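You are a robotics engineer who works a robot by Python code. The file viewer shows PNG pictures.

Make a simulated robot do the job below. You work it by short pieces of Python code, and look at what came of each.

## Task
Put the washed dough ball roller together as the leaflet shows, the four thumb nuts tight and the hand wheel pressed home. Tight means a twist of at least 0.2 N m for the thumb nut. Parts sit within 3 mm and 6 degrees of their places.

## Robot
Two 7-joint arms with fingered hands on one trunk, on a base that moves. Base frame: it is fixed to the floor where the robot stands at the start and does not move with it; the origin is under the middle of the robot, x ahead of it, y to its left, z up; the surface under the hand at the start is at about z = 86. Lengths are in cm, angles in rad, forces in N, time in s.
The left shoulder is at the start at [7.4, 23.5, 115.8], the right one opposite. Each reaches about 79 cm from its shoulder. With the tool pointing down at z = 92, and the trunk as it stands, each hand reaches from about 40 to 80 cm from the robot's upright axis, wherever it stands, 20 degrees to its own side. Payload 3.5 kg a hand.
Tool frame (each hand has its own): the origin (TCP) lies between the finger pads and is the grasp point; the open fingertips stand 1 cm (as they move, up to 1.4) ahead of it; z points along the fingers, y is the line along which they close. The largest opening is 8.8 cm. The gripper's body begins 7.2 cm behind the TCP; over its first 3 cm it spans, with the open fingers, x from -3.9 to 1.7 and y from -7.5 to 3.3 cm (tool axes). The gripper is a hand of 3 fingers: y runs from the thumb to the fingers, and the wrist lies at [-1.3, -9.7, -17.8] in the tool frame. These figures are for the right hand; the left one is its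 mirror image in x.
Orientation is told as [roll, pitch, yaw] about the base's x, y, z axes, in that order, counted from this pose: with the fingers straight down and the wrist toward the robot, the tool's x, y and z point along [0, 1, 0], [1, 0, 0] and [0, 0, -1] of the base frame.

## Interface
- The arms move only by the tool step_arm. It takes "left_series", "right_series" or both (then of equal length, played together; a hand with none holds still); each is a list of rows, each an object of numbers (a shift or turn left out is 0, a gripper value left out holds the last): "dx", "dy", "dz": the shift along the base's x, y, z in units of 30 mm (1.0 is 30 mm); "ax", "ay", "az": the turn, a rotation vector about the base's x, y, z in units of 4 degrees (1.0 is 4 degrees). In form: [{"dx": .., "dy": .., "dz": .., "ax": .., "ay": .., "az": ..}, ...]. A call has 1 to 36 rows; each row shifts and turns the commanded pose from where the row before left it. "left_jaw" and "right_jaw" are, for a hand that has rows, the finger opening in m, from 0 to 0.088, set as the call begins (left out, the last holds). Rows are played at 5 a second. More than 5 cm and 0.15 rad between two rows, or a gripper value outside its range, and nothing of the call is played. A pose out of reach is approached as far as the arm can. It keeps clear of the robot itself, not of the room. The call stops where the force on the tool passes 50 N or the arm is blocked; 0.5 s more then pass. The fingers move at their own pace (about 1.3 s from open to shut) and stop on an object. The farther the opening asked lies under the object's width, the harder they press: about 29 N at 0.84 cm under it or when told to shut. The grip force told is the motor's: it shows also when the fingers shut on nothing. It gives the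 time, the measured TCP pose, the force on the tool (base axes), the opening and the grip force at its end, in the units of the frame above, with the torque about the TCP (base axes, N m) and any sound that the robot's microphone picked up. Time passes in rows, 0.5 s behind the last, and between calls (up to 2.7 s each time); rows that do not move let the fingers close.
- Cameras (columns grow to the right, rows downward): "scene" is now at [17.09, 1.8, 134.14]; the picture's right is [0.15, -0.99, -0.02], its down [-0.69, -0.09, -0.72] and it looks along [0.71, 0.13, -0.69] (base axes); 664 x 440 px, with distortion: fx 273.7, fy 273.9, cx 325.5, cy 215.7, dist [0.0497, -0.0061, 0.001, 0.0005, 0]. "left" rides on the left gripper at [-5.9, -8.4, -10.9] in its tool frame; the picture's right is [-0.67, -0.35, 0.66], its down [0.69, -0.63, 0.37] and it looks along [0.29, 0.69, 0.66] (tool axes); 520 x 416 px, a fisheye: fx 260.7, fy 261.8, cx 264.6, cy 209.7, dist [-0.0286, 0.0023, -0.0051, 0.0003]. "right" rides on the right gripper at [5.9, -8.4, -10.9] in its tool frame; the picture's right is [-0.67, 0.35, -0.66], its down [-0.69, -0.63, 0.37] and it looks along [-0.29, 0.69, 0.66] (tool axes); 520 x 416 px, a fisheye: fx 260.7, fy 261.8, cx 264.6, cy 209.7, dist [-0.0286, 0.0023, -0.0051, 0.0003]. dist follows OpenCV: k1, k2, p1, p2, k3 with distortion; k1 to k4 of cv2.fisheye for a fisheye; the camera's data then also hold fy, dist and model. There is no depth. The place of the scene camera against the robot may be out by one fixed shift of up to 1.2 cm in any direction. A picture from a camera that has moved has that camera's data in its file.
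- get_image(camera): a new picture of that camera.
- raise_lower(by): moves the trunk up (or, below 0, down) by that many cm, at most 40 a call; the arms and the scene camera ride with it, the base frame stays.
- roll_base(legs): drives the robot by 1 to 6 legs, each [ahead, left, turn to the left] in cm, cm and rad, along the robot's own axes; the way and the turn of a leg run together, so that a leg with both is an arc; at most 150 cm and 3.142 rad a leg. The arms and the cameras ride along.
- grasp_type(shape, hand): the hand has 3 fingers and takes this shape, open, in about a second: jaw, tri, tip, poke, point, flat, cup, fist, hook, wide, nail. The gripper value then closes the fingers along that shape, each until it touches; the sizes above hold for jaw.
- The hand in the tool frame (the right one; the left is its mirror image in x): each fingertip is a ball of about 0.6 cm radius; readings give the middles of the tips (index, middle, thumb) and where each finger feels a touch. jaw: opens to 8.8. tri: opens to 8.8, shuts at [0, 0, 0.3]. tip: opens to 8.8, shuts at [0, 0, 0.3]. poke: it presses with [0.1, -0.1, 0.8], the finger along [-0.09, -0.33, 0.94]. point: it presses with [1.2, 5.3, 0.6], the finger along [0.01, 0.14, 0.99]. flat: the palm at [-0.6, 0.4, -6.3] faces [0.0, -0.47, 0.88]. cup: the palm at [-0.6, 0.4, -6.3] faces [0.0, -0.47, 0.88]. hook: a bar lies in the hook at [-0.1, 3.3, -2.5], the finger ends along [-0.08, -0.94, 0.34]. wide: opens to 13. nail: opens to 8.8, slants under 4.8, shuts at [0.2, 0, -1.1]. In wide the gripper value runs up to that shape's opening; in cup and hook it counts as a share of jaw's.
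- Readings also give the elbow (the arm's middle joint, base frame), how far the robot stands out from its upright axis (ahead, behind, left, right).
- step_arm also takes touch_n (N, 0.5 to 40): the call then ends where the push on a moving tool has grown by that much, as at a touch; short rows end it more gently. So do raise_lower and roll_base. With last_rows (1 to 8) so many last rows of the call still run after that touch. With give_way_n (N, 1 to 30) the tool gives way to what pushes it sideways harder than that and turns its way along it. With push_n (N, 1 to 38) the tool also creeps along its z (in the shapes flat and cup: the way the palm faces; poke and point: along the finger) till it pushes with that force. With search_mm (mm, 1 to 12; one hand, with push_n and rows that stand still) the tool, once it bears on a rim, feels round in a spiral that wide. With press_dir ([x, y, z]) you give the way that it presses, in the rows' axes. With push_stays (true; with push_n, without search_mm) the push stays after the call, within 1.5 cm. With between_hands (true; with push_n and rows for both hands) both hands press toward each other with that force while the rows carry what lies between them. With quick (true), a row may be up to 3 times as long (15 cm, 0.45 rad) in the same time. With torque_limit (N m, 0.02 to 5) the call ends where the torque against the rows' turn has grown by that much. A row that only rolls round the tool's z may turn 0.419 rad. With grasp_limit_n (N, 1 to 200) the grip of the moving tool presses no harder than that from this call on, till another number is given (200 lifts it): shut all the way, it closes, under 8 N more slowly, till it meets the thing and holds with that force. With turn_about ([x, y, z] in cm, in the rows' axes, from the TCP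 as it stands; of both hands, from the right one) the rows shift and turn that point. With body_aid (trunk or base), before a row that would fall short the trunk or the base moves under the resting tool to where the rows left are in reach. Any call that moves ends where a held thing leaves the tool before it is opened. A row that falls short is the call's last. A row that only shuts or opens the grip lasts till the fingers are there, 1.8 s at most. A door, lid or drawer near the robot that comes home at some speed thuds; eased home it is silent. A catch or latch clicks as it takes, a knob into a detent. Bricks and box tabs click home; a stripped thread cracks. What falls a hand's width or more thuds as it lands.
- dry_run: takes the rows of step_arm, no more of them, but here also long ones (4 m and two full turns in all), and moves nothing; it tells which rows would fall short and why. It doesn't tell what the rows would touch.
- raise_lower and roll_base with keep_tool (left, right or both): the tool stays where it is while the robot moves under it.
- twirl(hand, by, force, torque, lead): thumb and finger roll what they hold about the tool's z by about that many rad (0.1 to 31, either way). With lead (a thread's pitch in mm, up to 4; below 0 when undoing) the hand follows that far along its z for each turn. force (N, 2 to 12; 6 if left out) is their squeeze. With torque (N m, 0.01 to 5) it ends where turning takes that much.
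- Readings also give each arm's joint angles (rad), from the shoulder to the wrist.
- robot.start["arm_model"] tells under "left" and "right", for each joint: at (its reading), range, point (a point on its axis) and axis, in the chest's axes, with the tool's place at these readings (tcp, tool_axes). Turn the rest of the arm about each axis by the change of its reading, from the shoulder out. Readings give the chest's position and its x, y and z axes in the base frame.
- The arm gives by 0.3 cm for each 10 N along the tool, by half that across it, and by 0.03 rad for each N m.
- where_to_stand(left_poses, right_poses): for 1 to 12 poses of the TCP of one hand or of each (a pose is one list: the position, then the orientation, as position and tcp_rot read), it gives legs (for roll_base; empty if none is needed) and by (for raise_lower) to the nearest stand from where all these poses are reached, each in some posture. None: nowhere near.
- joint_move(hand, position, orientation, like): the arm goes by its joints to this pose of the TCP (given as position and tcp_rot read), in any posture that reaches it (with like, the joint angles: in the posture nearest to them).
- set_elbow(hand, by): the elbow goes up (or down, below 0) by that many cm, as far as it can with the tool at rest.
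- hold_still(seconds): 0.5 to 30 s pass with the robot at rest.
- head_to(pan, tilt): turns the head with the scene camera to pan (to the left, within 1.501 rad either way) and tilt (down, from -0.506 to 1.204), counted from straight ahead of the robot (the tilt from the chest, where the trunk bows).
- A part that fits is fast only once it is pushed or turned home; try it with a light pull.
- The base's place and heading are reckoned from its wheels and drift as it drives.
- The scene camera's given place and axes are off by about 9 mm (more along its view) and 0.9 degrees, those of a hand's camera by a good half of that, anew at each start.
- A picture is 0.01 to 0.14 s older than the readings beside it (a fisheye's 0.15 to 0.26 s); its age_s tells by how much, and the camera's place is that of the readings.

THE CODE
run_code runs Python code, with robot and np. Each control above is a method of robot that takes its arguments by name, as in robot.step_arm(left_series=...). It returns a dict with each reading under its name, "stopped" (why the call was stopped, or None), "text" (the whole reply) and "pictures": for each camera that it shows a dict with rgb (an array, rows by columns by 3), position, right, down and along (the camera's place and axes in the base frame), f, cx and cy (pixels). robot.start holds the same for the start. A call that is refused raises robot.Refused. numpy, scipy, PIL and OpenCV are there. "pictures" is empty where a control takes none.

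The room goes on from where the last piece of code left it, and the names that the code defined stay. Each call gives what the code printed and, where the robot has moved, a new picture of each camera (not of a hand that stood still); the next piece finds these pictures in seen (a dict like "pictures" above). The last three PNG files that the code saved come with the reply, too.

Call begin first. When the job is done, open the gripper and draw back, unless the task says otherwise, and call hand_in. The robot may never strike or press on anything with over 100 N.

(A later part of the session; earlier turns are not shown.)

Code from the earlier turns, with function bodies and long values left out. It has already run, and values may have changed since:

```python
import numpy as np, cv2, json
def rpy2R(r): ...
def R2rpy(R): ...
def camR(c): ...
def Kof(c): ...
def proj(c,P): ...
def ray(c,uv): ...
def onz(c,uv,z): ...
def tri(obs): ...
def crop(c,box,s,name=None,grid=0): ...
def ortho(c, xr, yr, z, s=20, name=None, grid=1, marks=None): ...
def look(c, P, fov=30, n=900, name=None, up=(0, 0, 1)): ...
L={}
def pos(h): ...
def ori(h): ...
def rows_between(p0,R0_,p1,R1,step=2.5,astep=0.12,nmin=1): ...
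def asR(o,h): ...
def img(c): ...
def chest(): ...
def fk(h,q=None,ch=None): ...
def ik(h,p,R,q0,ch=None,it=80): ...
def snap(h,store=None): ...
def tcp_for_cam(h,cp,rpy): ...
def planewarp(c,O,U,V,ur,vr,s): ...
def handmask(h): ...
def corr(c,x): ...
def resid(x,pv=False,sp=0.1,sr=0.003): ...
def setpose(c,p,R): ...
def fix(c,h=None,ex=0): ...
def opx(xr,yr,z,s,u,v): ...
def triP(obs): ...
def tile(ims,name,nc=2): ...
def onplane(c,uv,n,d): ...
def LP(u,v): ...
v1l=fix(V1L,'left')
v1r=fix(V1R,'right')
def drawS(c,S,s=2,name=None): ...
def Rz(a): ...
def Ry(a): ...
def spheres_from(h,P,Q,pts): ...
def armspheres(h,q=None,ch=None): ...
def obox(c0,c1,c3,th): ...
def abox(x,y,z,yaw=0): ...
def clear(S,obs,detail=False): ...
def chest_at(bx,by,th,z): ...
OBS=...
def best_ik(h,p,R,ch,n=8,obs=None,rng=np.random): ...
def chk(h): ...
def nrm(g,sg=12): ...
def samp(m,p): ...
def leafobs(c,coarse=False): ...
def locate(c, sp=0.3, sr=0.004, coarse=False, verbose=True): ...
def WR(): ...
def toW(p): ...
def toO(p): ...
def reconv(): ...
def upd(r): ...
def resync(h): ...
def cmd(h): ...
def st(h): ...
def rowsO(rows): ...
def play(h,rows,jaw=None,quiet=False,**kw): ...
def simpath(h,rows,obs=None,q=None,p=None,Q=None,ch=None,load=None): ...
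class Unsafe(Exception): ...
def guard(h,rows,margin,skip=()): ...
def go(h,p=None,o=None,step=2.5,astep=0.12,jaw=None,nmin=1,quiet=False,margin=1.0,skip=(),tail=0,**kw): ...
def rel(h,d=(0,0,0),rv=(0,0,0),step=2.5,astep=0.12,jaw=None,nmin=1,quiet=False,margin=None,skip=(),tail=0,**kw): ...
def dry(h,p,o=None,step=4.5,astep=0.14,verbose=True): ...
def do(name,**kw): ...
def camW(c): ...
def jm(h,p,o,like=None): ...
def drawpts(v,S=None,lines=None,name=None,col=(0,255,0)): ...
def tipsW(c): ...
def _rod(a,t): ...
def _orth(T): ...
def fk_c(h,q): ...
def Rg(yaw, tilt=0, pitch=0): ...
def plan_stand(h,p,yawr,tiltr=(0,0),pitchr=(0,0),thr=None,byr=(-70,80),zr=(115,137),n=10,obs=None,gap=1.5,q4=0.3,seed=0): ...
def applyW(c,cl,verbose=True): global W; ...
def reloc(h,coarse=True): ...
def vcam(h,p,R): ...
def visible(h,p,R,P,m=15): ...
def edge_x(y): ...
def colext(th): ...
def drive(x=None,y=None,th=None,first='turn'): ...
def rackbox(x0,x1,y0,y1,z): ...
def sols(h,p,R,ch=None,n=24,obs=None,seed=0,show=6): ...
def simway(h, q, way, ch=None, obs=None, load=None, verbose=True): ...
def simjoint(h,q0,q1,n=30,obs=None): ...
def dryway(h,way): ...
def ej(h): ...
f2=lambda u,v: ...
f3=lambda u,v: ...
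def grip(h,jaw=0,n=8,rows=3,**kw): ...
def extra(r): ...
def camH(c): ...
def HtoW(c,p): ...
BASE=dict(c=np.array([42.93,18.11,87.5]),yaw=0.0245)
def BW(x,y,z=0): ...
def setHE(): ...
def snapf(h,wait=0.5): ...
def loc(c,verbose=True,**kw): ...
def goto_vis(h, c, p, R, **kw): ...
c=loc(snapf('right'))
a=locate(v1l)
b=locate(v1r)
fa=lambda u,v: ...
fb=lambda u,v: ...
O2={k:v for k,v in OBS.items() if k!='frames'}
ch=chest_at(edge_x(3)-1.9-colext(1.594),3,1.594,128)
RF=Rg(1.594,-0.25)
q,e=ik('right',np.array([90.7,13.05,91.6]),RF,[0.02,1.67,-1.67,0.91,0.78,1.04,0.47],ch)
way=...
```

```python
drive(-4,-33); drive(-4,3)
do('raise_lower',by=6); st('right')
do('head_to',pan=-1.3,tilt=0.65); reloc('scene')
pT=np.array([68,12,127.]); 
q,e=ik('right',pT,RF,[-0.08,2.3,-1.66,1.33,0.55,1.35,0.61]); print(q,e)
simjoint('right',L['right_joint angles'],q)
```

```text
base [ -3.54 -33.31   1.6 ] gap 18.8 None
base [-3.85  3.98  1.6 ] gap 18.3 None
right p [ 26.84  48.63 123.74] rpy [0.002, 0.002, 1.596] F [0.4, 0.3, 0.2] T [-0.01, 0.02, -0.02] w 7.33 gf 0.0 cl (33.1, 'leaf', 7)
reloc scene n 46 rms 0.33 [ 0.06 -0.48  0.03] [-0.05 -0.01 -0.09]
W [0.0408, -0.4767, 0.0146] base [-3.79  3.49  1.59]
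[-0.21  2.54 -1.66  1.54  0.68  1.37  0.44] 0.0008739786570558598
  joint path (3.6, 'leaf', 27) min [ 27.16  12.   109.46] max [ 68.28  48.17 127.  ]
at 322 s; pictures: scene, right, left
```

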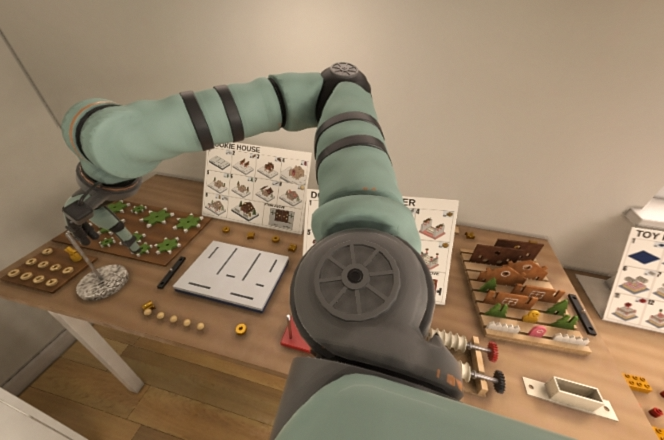

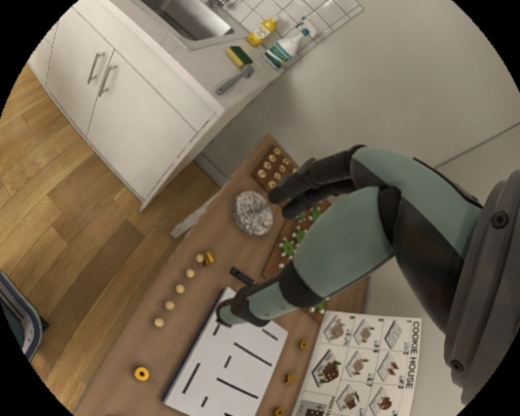

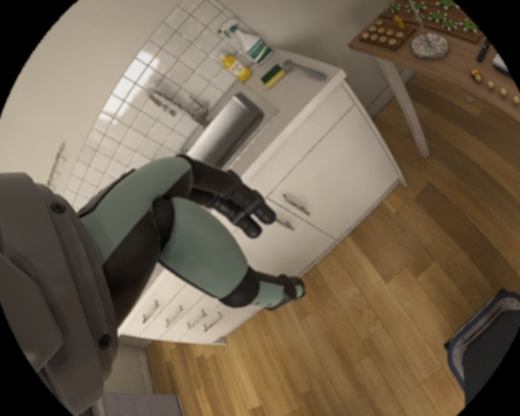

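```python
drive(-18,3)
go('right',(35,35,130),Rg(1.59),margin=5,quiet=True); go('right',(55,13,130),RF,margin=5); ej('right')
pT=np.array([56,12,128.])
q,e=ik('right',pT,RF,[-0.08,2.3,-1.66,1.33,0.55,1.35,0.61]); print(q,e)
simjoint('right',L['right_joint angles'],q); print(L['stands out'])
```

```text
base [-18.3    2.82   1.59] gap 32.8 None
  >> right hand out of reach, approached as far as the arm can: row 6 (row 6: joint 2 at its end (1 is at the shoulder); short by 0.4 cm and 0.0 rad)
right p [ 45.16  24.36 130.1 ] rpy [-0.114, -0.002, 1.597] F [0.3, -0.3, 0.3] T [0.01, 0.0, 0.01] w 7.33 gf 0.1 cl (29.8, 'leaf', 27)
   q [1.552, 2.559, -1.562, 1.761, 2.429, -1.271, -0.209] elbow [ 29.56  -9.72 143.55]
[-0.08  2.5  -1.66  1.42  0.56  1.32  0.58] 0.0005976463800862722
  joint path (21.1, 'leaf', 27) min [ 45.37  12.   128.  ] max [ 64.93  23.96 132.41]
[44.9, 25.8, 48.1, 68.3]
at 329 s; pictures: scene, right, left
```

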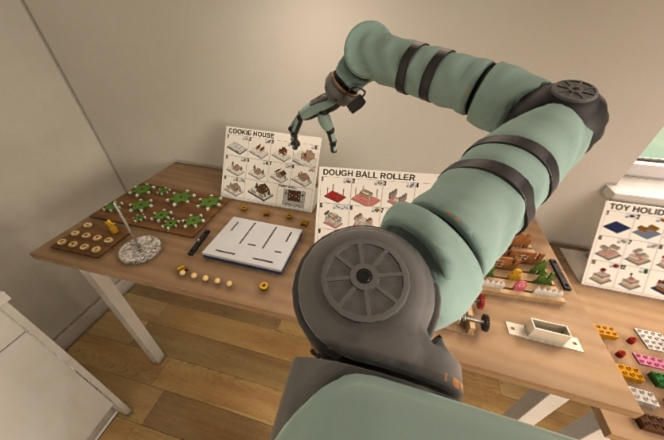

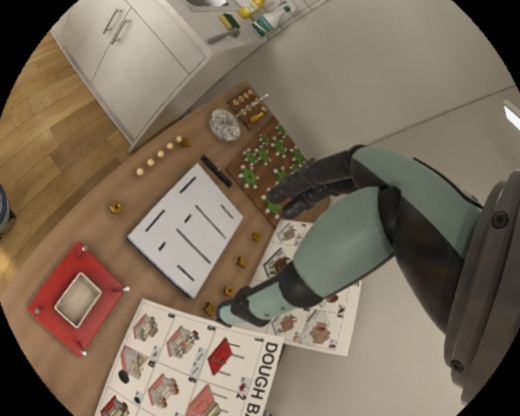

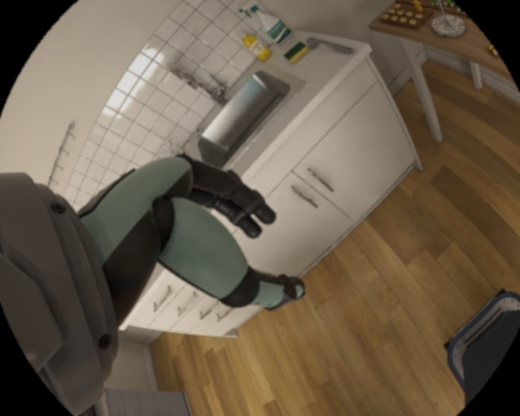

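```python
jm('right',pT,RF,q); ej('right')
reloc('right')
drive(7,3,1.594); st('right'); reloc('scene')
```

```text
right p [ 56.    11.95 127.89] rpy [-0.245, 0.004, 1.593] F [0.4, -0.3, -0.1] T [0.02, -0.01, 0.03] w 7.33 gf 0.0 cl (22.6, 'leaf', 27)
   q [-0.054, 2.496, -1.682, 1.408, 0.536, 1.321, 0.597] elbow [ 26.03   5.33 155.96]
reloc right n 239 rms 0.11 [-0.17  0.04 -0.01] [-0.11 -0.17 -0.19]
W [-0.1398, -0.2819, 0.0113] base [-18.43   3.07   1.59]
base [6.6  3.37 1.6 ] gap 7.8 None
right p [ 81.38  13.12 127.74] rpy [-0.247, 0.001, 1.599] F [-0.2, 1.5, 1.4] T [0.01, 0.0, -0.02] w 7.33 gf 0.1 cl (16.1, 'wall', 21)
reloc scene n 61 rms 0.11 [-0.03 -0.38  0.08] [ 0.   -0.04  0.28]
W [-0.1358, -0.7393, 0.0161] base [6.56 2.95 1.61]
at 336 s; pictures: scene, right, left
```

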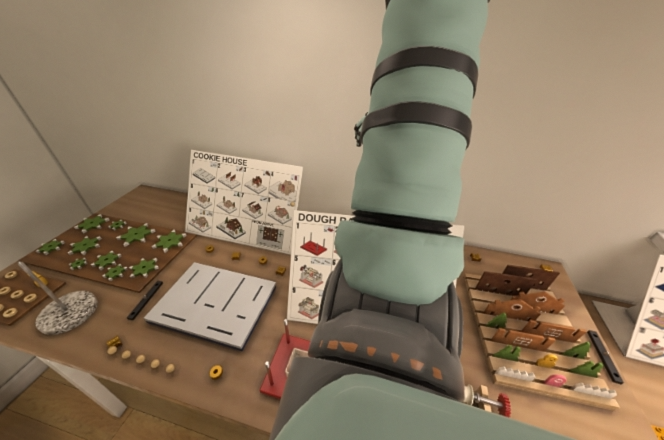

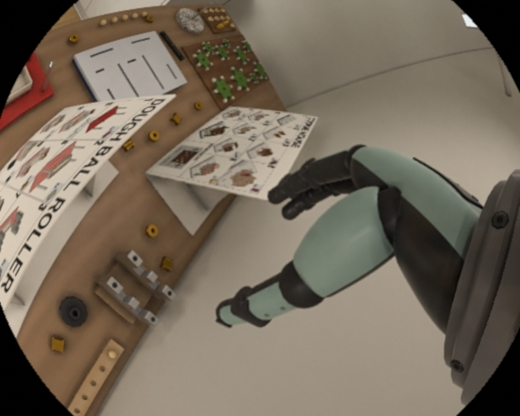

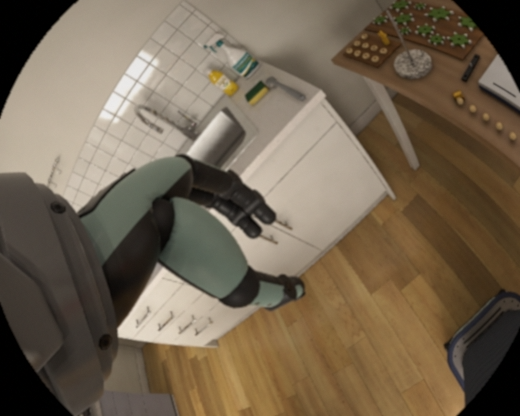

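```python
drive(12.2,3,1.594)
do('raise_lower',by=128-L['chest position'][2]); st('right'); ej('right')
reloc('scene')
f1=snapf('right')
ortho(f1,(82,100),(6,32),94.42,s=45,name='a.png',grid=1);
```

```text
base [12.69  3.08  1.59] gap 1.8 None
right p [ 86.71  12.22 122.19] rpy [-0.251, 0.004, 1.592] F [-0.5, -0.7, -0.3] T [0.02, 0.0, 0.04] w 7.33 gf 0.1 cl (10.8, 'wall', 21)
   q [0.11, 2.501, -1.738, 1.391, 0.442, 1.283, 0.653] elbow [ 57.01   4.96 150.23]
reloc scene n 78 rms 0.10 [0.02 0.13 0.09] [-0.02 -0.05 -0.1 ]
W [-0.1315, -0.5688, 0.0144] base [12.68  3.23  1.59]
at 340 s; pictures: scene, right, left, a.png
```

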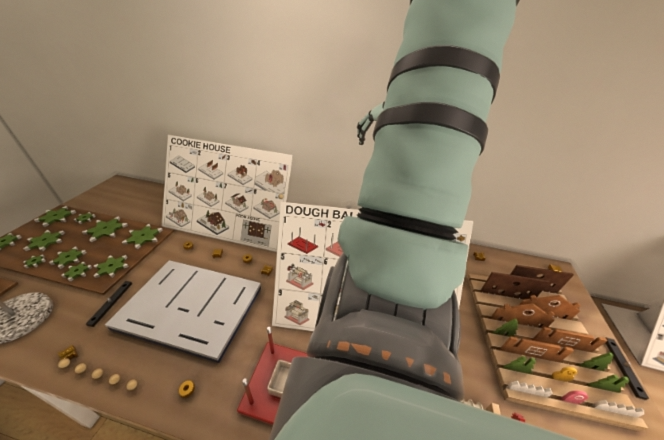

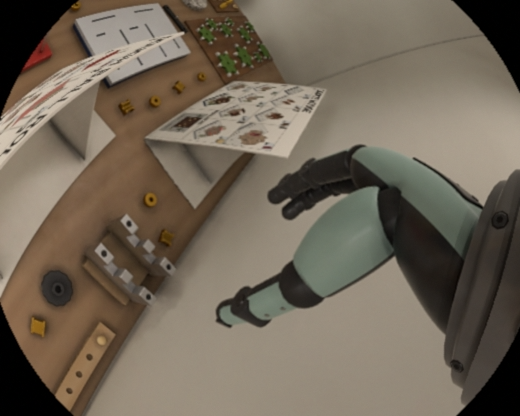

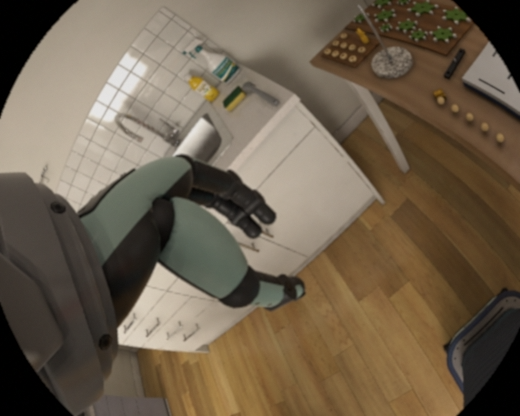

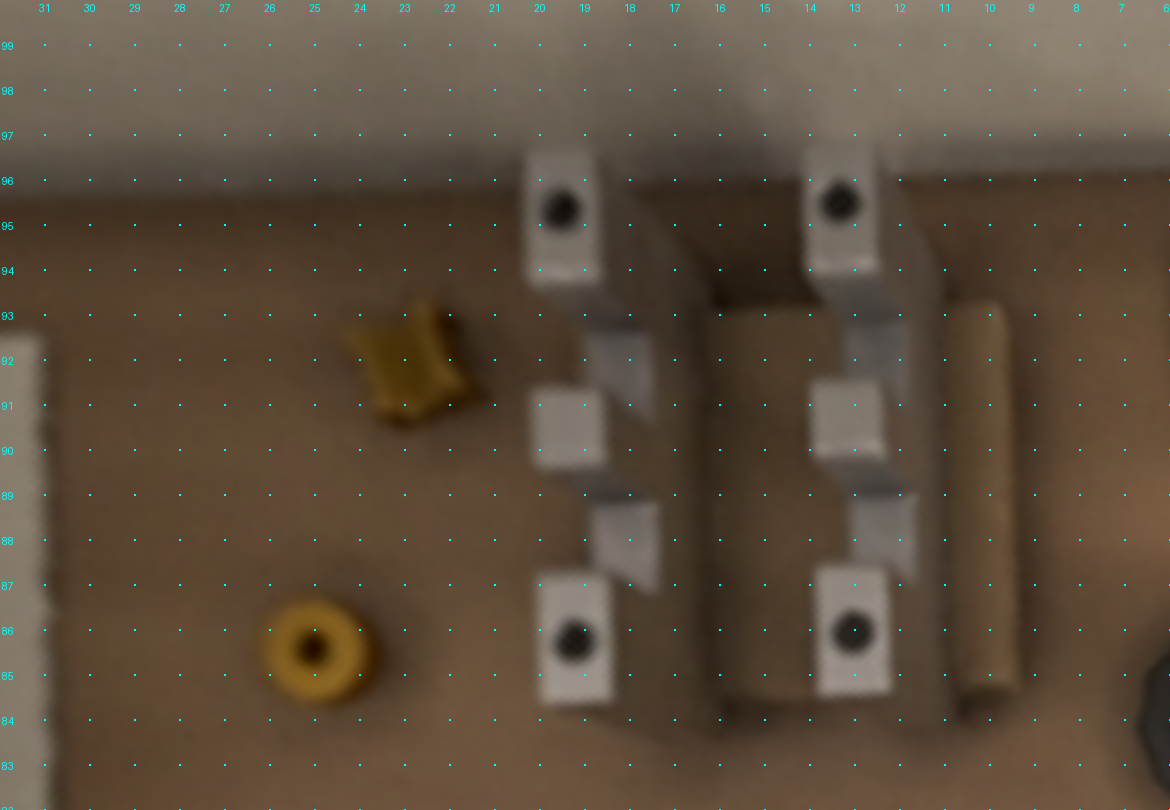

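```python
FR_OB=OBS.pop('frames'); 
OBS['frameL']=abox((84.3,96.7),(18.5,20.2),(86,94.5),0.023)
for z in (114,107,101):
    go('right',(90.72,13.17,z),RF,jaw=3.4,step=1.5,margin=3); ej('right')
f2_=snapf('right')
ortho(f2_,(82,100),(6,24),94.42,s=45,name='a.png',grid=1);
```

```text
right p [ 90.87  13.18 113.82] rpy [-0.248, 0.002, 1.589] F [1.2, 0.0, -0.6] T [0.02, 0.04, 0.02] w 3.33 gf 0.0 cl (6.6, 'wall', 21)
   q [0.154, 2.248, -1.766, 1.232, 0.527, 1.19, 0.618] elbow [ 62.14   5.01 144.22]
right p [ 90.93  13.17 107.05] rpy [-0.248, 0.004, 1.589] F [0.2, 0.4, 0.8] T [0.01, 0.0, 0.0] w 3.33 gf 0.0 cl (6.7, 'wall', 21)
   q [0.188, 2.112, -1.819, 1.236, 0.66, 1.098, 0.508] elbow [ 64.16   5.37 140.62]
right p [ 90.91  12.98 100.93] rpy [-0.248, 0.004, 1.589] F [0.4, 0.2, -0.4] T [-0.01, 0.0, 0.0] w 3.33 gf 0.1 cl (6.5, 'leaf', 25)
   q [0.187, 1.969, -1.857, 1.185, 0.785, 1.066, 0.408] elbow [ 65.52   6.14 136.89]
at 346 s; pictures: scene, right, a.png
```

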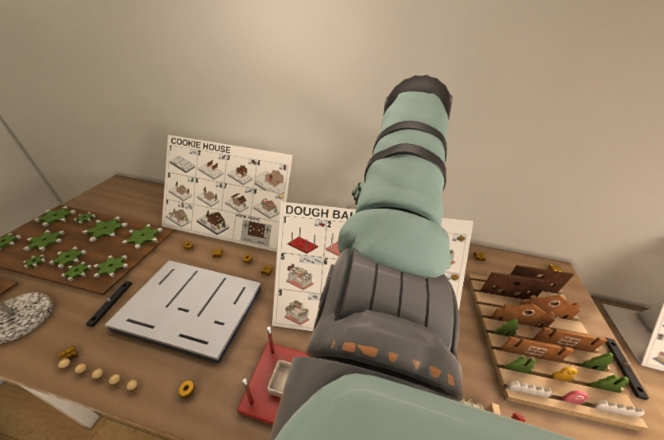

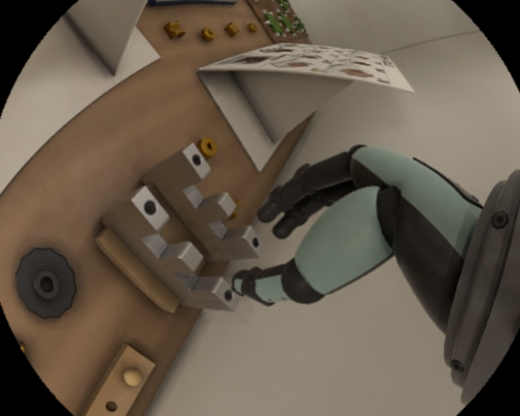

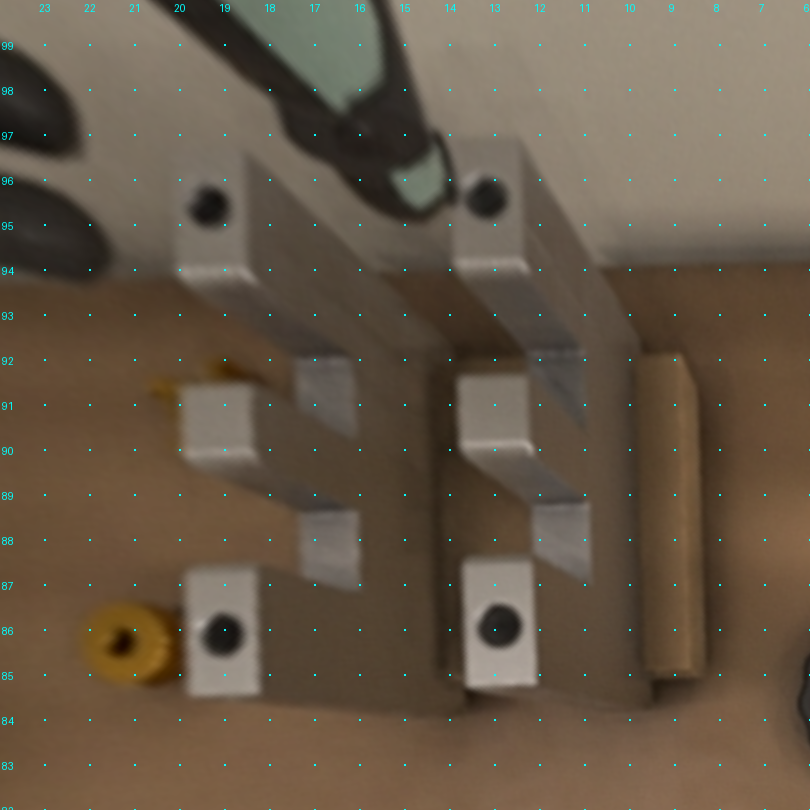

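```python
RF=Rg(1.60,-0.25)
go('right',(90.95,13.2,96),RF,step=1.0,margin=3); ej('right')
r=go('right',(90.95,13.2,91.2),RF,step=0.6,margin=2.5,touch_n=3); ej('right')
c=snapf('right'); look(c,(90.9,13.2,92),fov=70,n=800,name='a.png'); print(L.get('right_touch'))
```

```text
right p [91.11 13.26 95.93] rpy [-0.245, -0.003, 1.599] F [0.2, -1.0, 0.8] T [-0.03, -0.01, -0.01] w 3.33 gf 0.0 cl (3.3, 'frameL', 27)
   q [0.154, 1.819, -1.866, 1.077, 0.869, 1.084, 0.349] elbow [ 66.5    6.6  132.47]
Traceback (most recent call last):
  File "code70", line 4, in <module>
    r=go('right',(90.95,13.2,91.2),RF,step=0.6,margin=2.5,touch_n=3); ej('right')
Unsafe: ((-0.5, 'frameL', 27), np.float64(0.0))
at 347 s; pictures: scene, right
```

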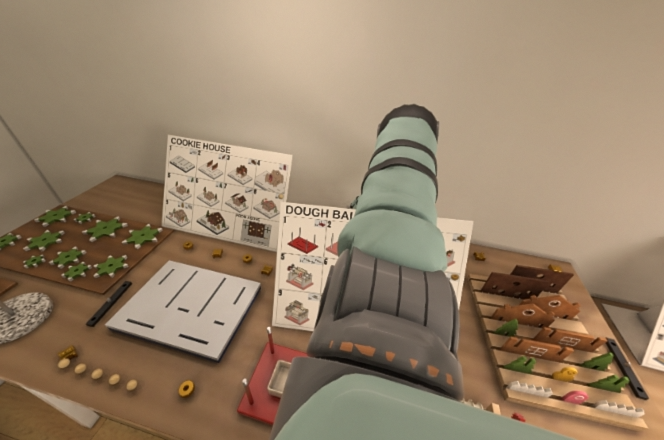

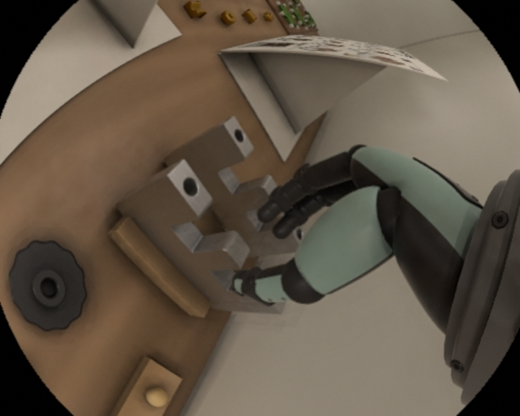

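```python
r=go('right',(90.95,13.2,91.2),RF,jaw=3.0,step=0.4,margin=2.5,skip=('frameL',),touch_n=3); ej('right')
c=snapf('right'); look(c,(90.9,13.2,92),fov=70,n=800,name='a.png'); print(L.get('right_touch')); print(clear(armspheres('right'),OBS,True))
```

```text
right p [90.99 13.34 91.15] rpy [-0.252, -0.005, 1.601] F [-0.6, -0.1, -0.3] T [0.03, -0.01, 0.0] w 3.14 gf 0.0 cl (-0.3, 'frameL', 27)
   q [0.108, 1.676, -1.85, 0.962, 0.941, 1.077, 0.312] elbow [ 66.81   6.89 128.21]
None
{'leaf': (np.float64(3.3783387742698094), 13), 'leaf2': (np.float64(18.981329537199397), 27), 'wall': (np.float64(6.452823411434283), 21), 'leaf3': (np.float64(51.41673817227697), 19), 'NR': (np.float64(25.521158533204932), 0), 'FR': (np.float64(25.64306998779935), 2), 'FL': (np.float64(30.447888379049104), 2), 'NL': (np.float64(30.36581665537981), 0), 'rollers': (np.float64(29.864002587396975), 25), 'strut': (np.float64(6.212939664646873), 25), 'rack0': (np.float64(24.041455155907673), 25), 'rack1': (np.float64(27.35196268397562), 25), 'rack2': (np.float64(22.939090037235477), 25), 'rack3': (np.float64(30.023606703991227), 19), 'strip': (np.float64(7.332405127031508), 28), 'frameL': (np.float64(-0.34309806113747254), 27)}
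at 351 s; pictures: scene, right, a.png
```

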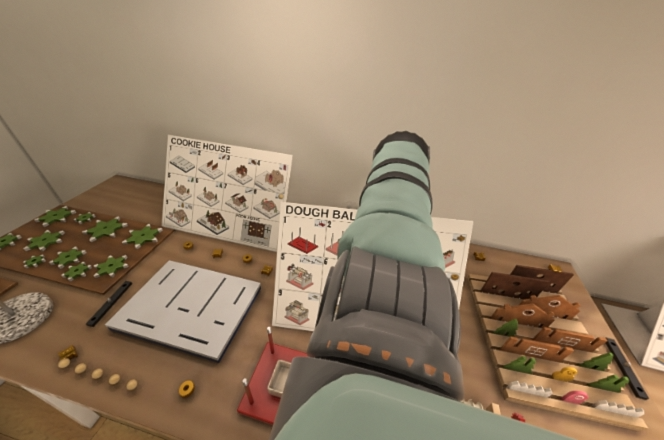

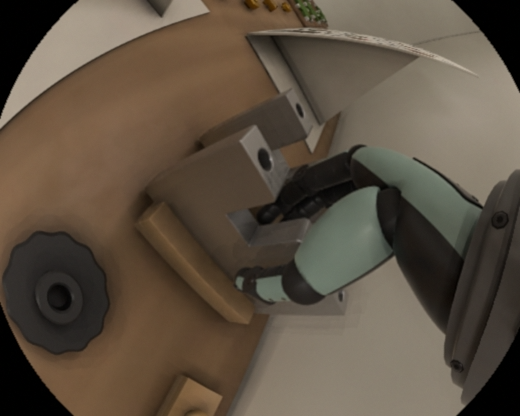

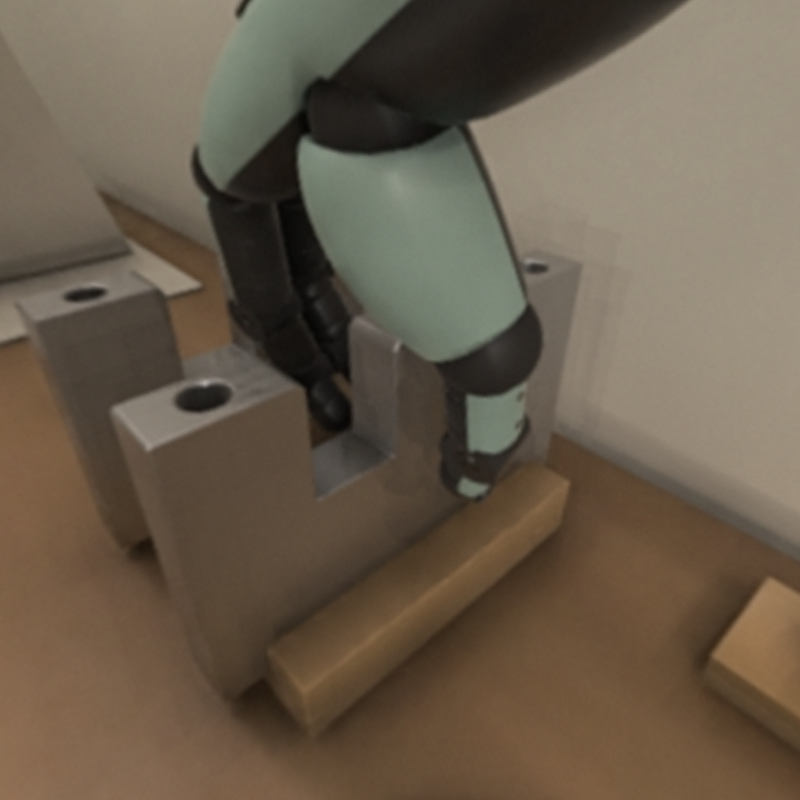

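```python
f3_=c
FD=dict(L=12.2,T=1.6,H=7.8,sw=2.1,sc=2.0,sd=3.0,hs=9.63)
def frame_model(d=None):
    d=d or FD; a=d['L']/2; t=d['T']/2; H=d['H']; s0=d['sc']-d['sw']/2; s1=d['sc']+d['sw']/2; zb=H-d['sd']
    prof=[(-a,0),(-a,H),(-s1,H),(-s1,zb),(-s0,zb),(-s0,H),(s0,H),(s0,zb),(s1,zb),(s1,H),(a,H),(a,0),(-a,0)]
    ls=[[(x,y,z) for x,z in prof] for y in(-t,t)]+[[(x,-t,z),(x,t,z)] for x,z in prof[:-1]]
    for sx in(-1,1): ls.append([(sx*d['hs']/2+.47*np.cos(u),.47*np.sin(u),H) for u in np.linspace(0,6.283,17)])
    return [np.array(l,float) for l in ls]
def place(model,p,R): return [np.array(p)+l@R.T for l in model]
pF=np.array([90.96,13.16,86.4]); RFr=Rz(0.03)
vs=[look(f2_,(90.9,13.2,91),fov=45,n=700),look(f3_,(90.5,13.2,91),fov=70,n=700)]
tile([drawpts(v,lines=place(frame_model(),pF,RFr)) for v in vs],'a.png'); tile(vs,'b.png')
```

```text
at 351 s; pictures: a.png, b.png
```

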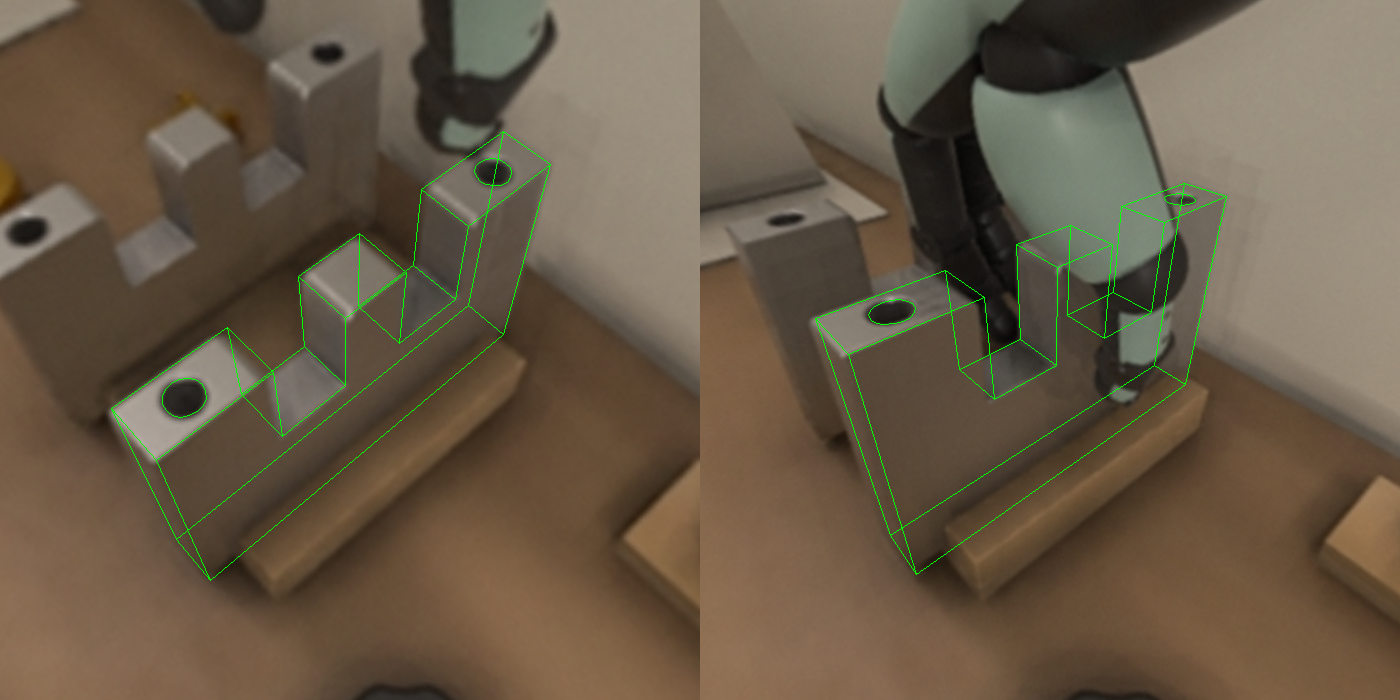

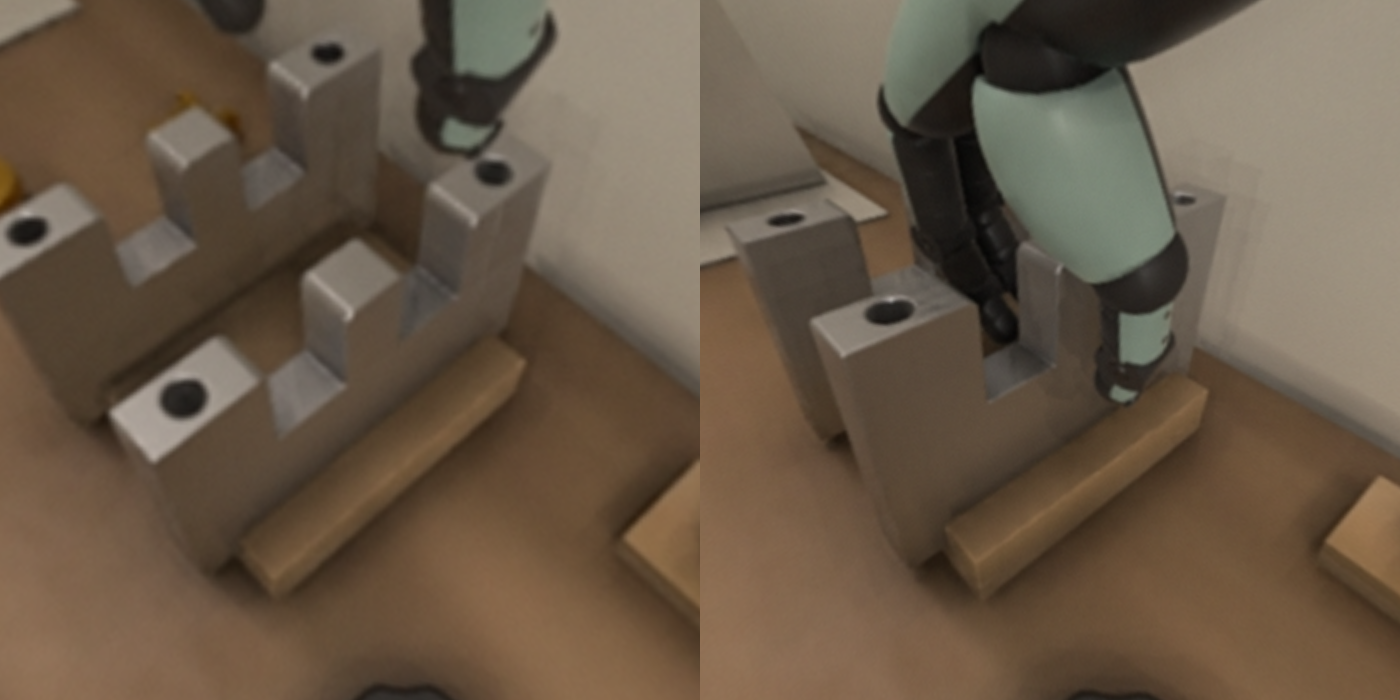

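```python
grip('right',0,16,8)
g0=snapf('right')
rel('right',(0,0,3),step=0.4); g1=snapf('right',1.0); print(L['right_mean force'],L['right_touch'],L['right_ft_torque'])
# frame pose in the hand as it was in the rack
FH=(g0['R'].T@(pF-g0['tcp']),g0['R'].T@RFr)
def inhand(c,FH): return c['tcp']+c['R']@FH[0], c['R']@FH[1]
tile([drawpts(look(g,g['tcp']+[-.5,0,0],fov=70,n=700),lines=place(frame_model(),*inhand(g,FH))) for g in(g0,g1)],'a.png')
```

```text
right p [90.95 13.37 91.15] rpy [-0.252, -0.006, 1.6] F [-0.34, -0.26, 0.1] T [-0.01, 0.0, -0.02] w 1.11 gf 15.9 cl (-0.4, 'frameL', 27)
   tips [[0.68, 1.01, 0.32], [-0.77, 1.05, 0.32], [-0.01, -1.27, 0.22]] ['right_touch: [[0.7, 0.71, 0.28], [-0.69, 0.72, 0.34], [-0.03, -0.95, 0.16]]']
right p [91.   13.35 94.13] rpy [-0.252, -0.006, 1.6] F [-0.9, 0.1, -3.3] T [0.02, -0.01, 0.0] w 1.1 gf 15.9 cl (1.6, 'frameL', 27)
[0.02, -0.05, -3.08] [[0.72, 0.74, 0.33], [-0.74, 0.71, 0.25], [-0.02, -0.96, 0.23]] [0.01, 0.0, -0.01]
at 357 s; pictures: scene, right, a.png
```

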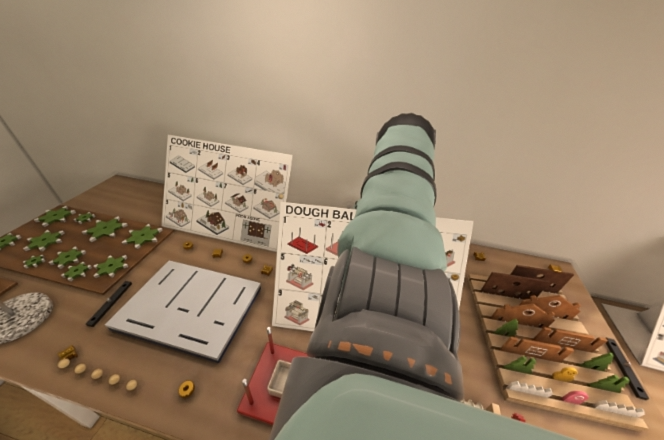

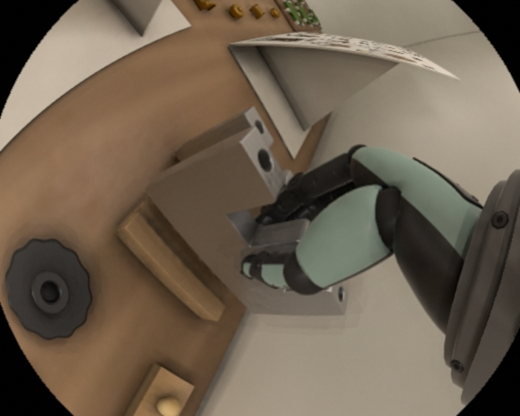

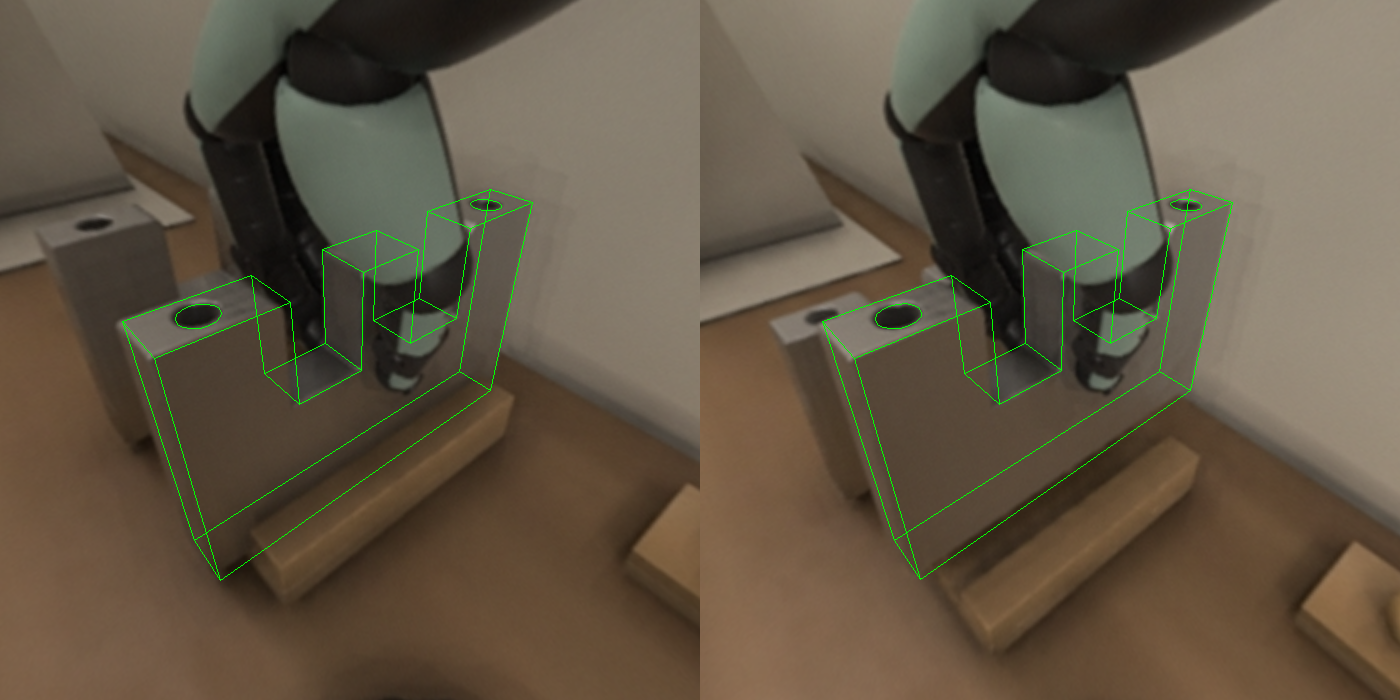

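```python
go('right',(90.9,13.2,104),RF,step=1.2,margin=1.0); go('right',(88,13,121),RF,step=1.5,margin=3); ej('right')
do('raise_lower',by=6); st('right')
drive(-18,3); st('right'); g2=snapf('right'); print(L['right_touch'])
drawpts(look(g2,g2['tcp']+[-.5,0,0],fov=70,n=700),lines=place(frame_model(),*inhand(g2,FH)),name='a.png');
```

```text
right p [ 90.91  13.43 104.02] rpy [-0.252, -0.006, 1.6] F [-0.2, -0.3, -2.9] T [-0.03, 0.02, 0.02] w 1.1 gf 16.4 cl (6.4, 'leaf', 25)
right p [ 88.24  13.02 121.22] rpy [-0.252, -0.006, 1.6] F [-0.2, 0.4, -2.5] T [0.05, -0.01, 0.0] w 1.1 gf 16.3 cl (9.4, 'wall', 21)
   q [0.131, 2.449, -1.731, 1.335, 0.44, 1.272, 0.663] elbow [ 58.23   5.08 149.08]
right p [ 87.97  12.95 126.96] rpy [-0.251, -0.005, 1.599] F [0.0, -0.7, -3.3] T [-0.03, 0.01, 0.03] w 1.1 gf 16.1 cl (9.5, 'wall', 21)
base [-18.34   2.21   1.6 ] gap 32.8 None
right p [ 56.68  12.72 127.24] rpy [-0.253, 0.003, 1.605] F [0.0, 1.1, -3.4] T [0.0, 0.03, 0.03] w 1.01 gf 15.9 cl (21.7, 'leaf', 27)
[[0.72, 0.74, 0.29], [-0.81, 0.72, 0.3], [-0.03, -0.92, 0.24]]
at 367 s; pictures: scene, right, left, a.png
```

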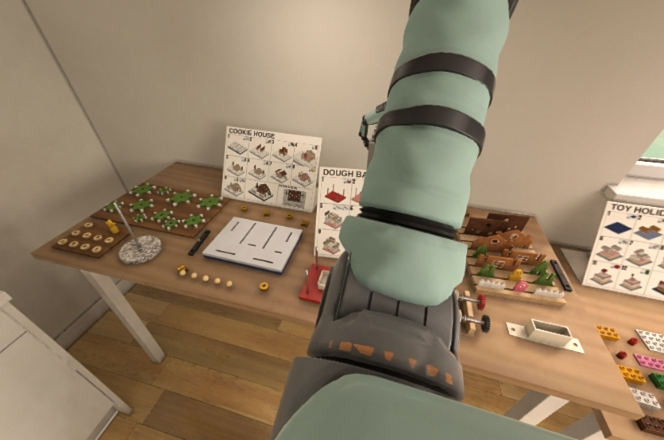

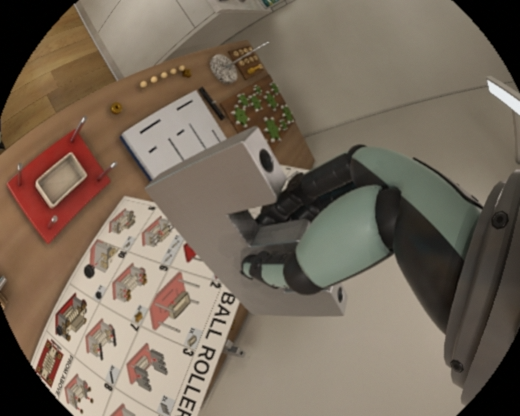

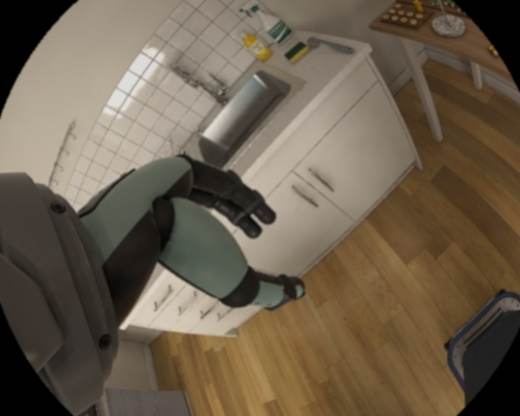

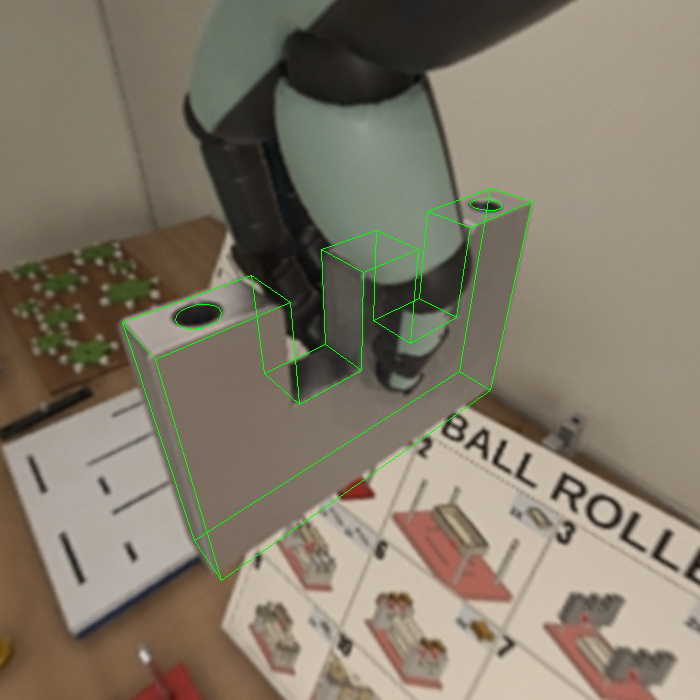

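```python
reloc('right')
dryway('right',[((50,12,118),RF),((43.1,11.3,105),RF),((43.1,11.3,92.3),RF)]);
```

```text
reloc right n 193 rms 0.10 [-0.06  0.16  0.06] [-0.16 -0.12 -0.25]
W [-0.2076, -0.1928, 0.01] base [-18.39   2.67   1.6 ]
8 ['every row is in reach']
   [ 50  12 118] (18.8, 'strut', 27) err 0.0 q [ 0.29  2.49 -1.8   1.77  0.64  0.86  0.48]
   [ 43.1  11.3 105. ] (10.5, 'NR', 28) err 0.0 q [ 0.7   2.3  -2.21  1.98  1.17  0.61 -0.16]
   [43.1 11.3 92.3] (2.0, 'NR', 23) err 0.0 q [ 0.71  1.72 -2.54  1.71  1.52  1.1  -0.52]
at 368 s; pictures: scene
```

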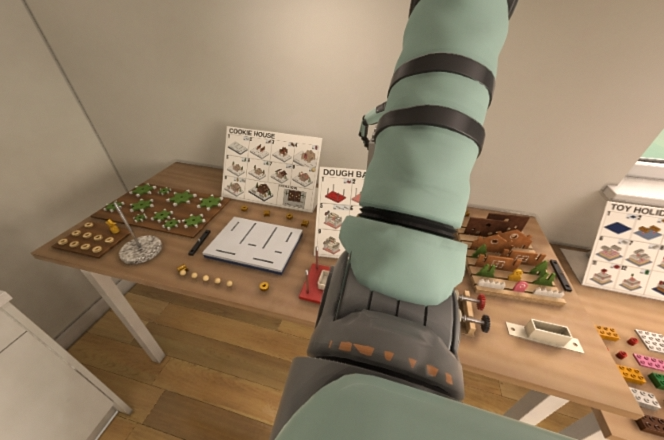

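```python
def tool_for(FH,p,R):
    Rt=R@FH[1].T; return np.array(p)-Rt@FH[0],Rt
def base_model():
    ls=[[BW(i*6.7,j*9.0) for i,j in((1,1),(1,-1),(-1,-1),(-1,1),(1,1))]]
    for i in(-1,1):
        for j in(-1,1):
            x,y=i*4.815,j*6.815
            ls.append([BW(x,y,0),BW(x,y,9.6)])
            for z,r in((0,.4),(9.6,.3)): ls.append([BW(x+r*np.cos(u),y+r*np.sin(u),z) for u in np.linspace(0,6.283,17)])
    return [np.array(l) for l in ls]
go('right',(50,12,118),RF,step=1.5); 
p,Rt=tool_for(FH,BW(0,-6.815,13),Rz(BASE['yaw'])); print(p,R2rpy(Rt))
go('right',p,Rt,step=1.2); ej('right')
c=loc(snapf('right')); 
drawpts(look(c,(42,14,97),fov=85,n=1200),lines=place(frame_model(),*inhand(c,FH))+base_model(),name='a.png');
```

```text
right p [ 50.42  11.97 117.94] rpy [-0.248, 0.001, 1.601] F [-0.5, -0.5, -3.7] T [0.0, 0.04, -0.02] w 1.01 gf 15.5 cl (18.5, 'strut', 27)
[ 43.03  11.45 105.27] [-0.25 -0.01  1.59]
right p [ 43.05  11.5  105.22] rpy [-0.245, -0.007, 1.6] F [-0.2, -0.6, -3.5] T [0.03, 0.02, -0.01] w 0.98 gf 15.8 cl (10.9, 'NR', 28)
   q [0.66, 2.309, -2.176, 1.991, 1.168, 0.634, -0.162] elbow [ 30.58  -1.03 150.25]
locate n 90 rms 0.16 dp [ 0.15 -0.01 -0.07] dr(deg) [-0.03 -0.09  0.07]
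at 373 s; pictures: scene, right, a.png
```

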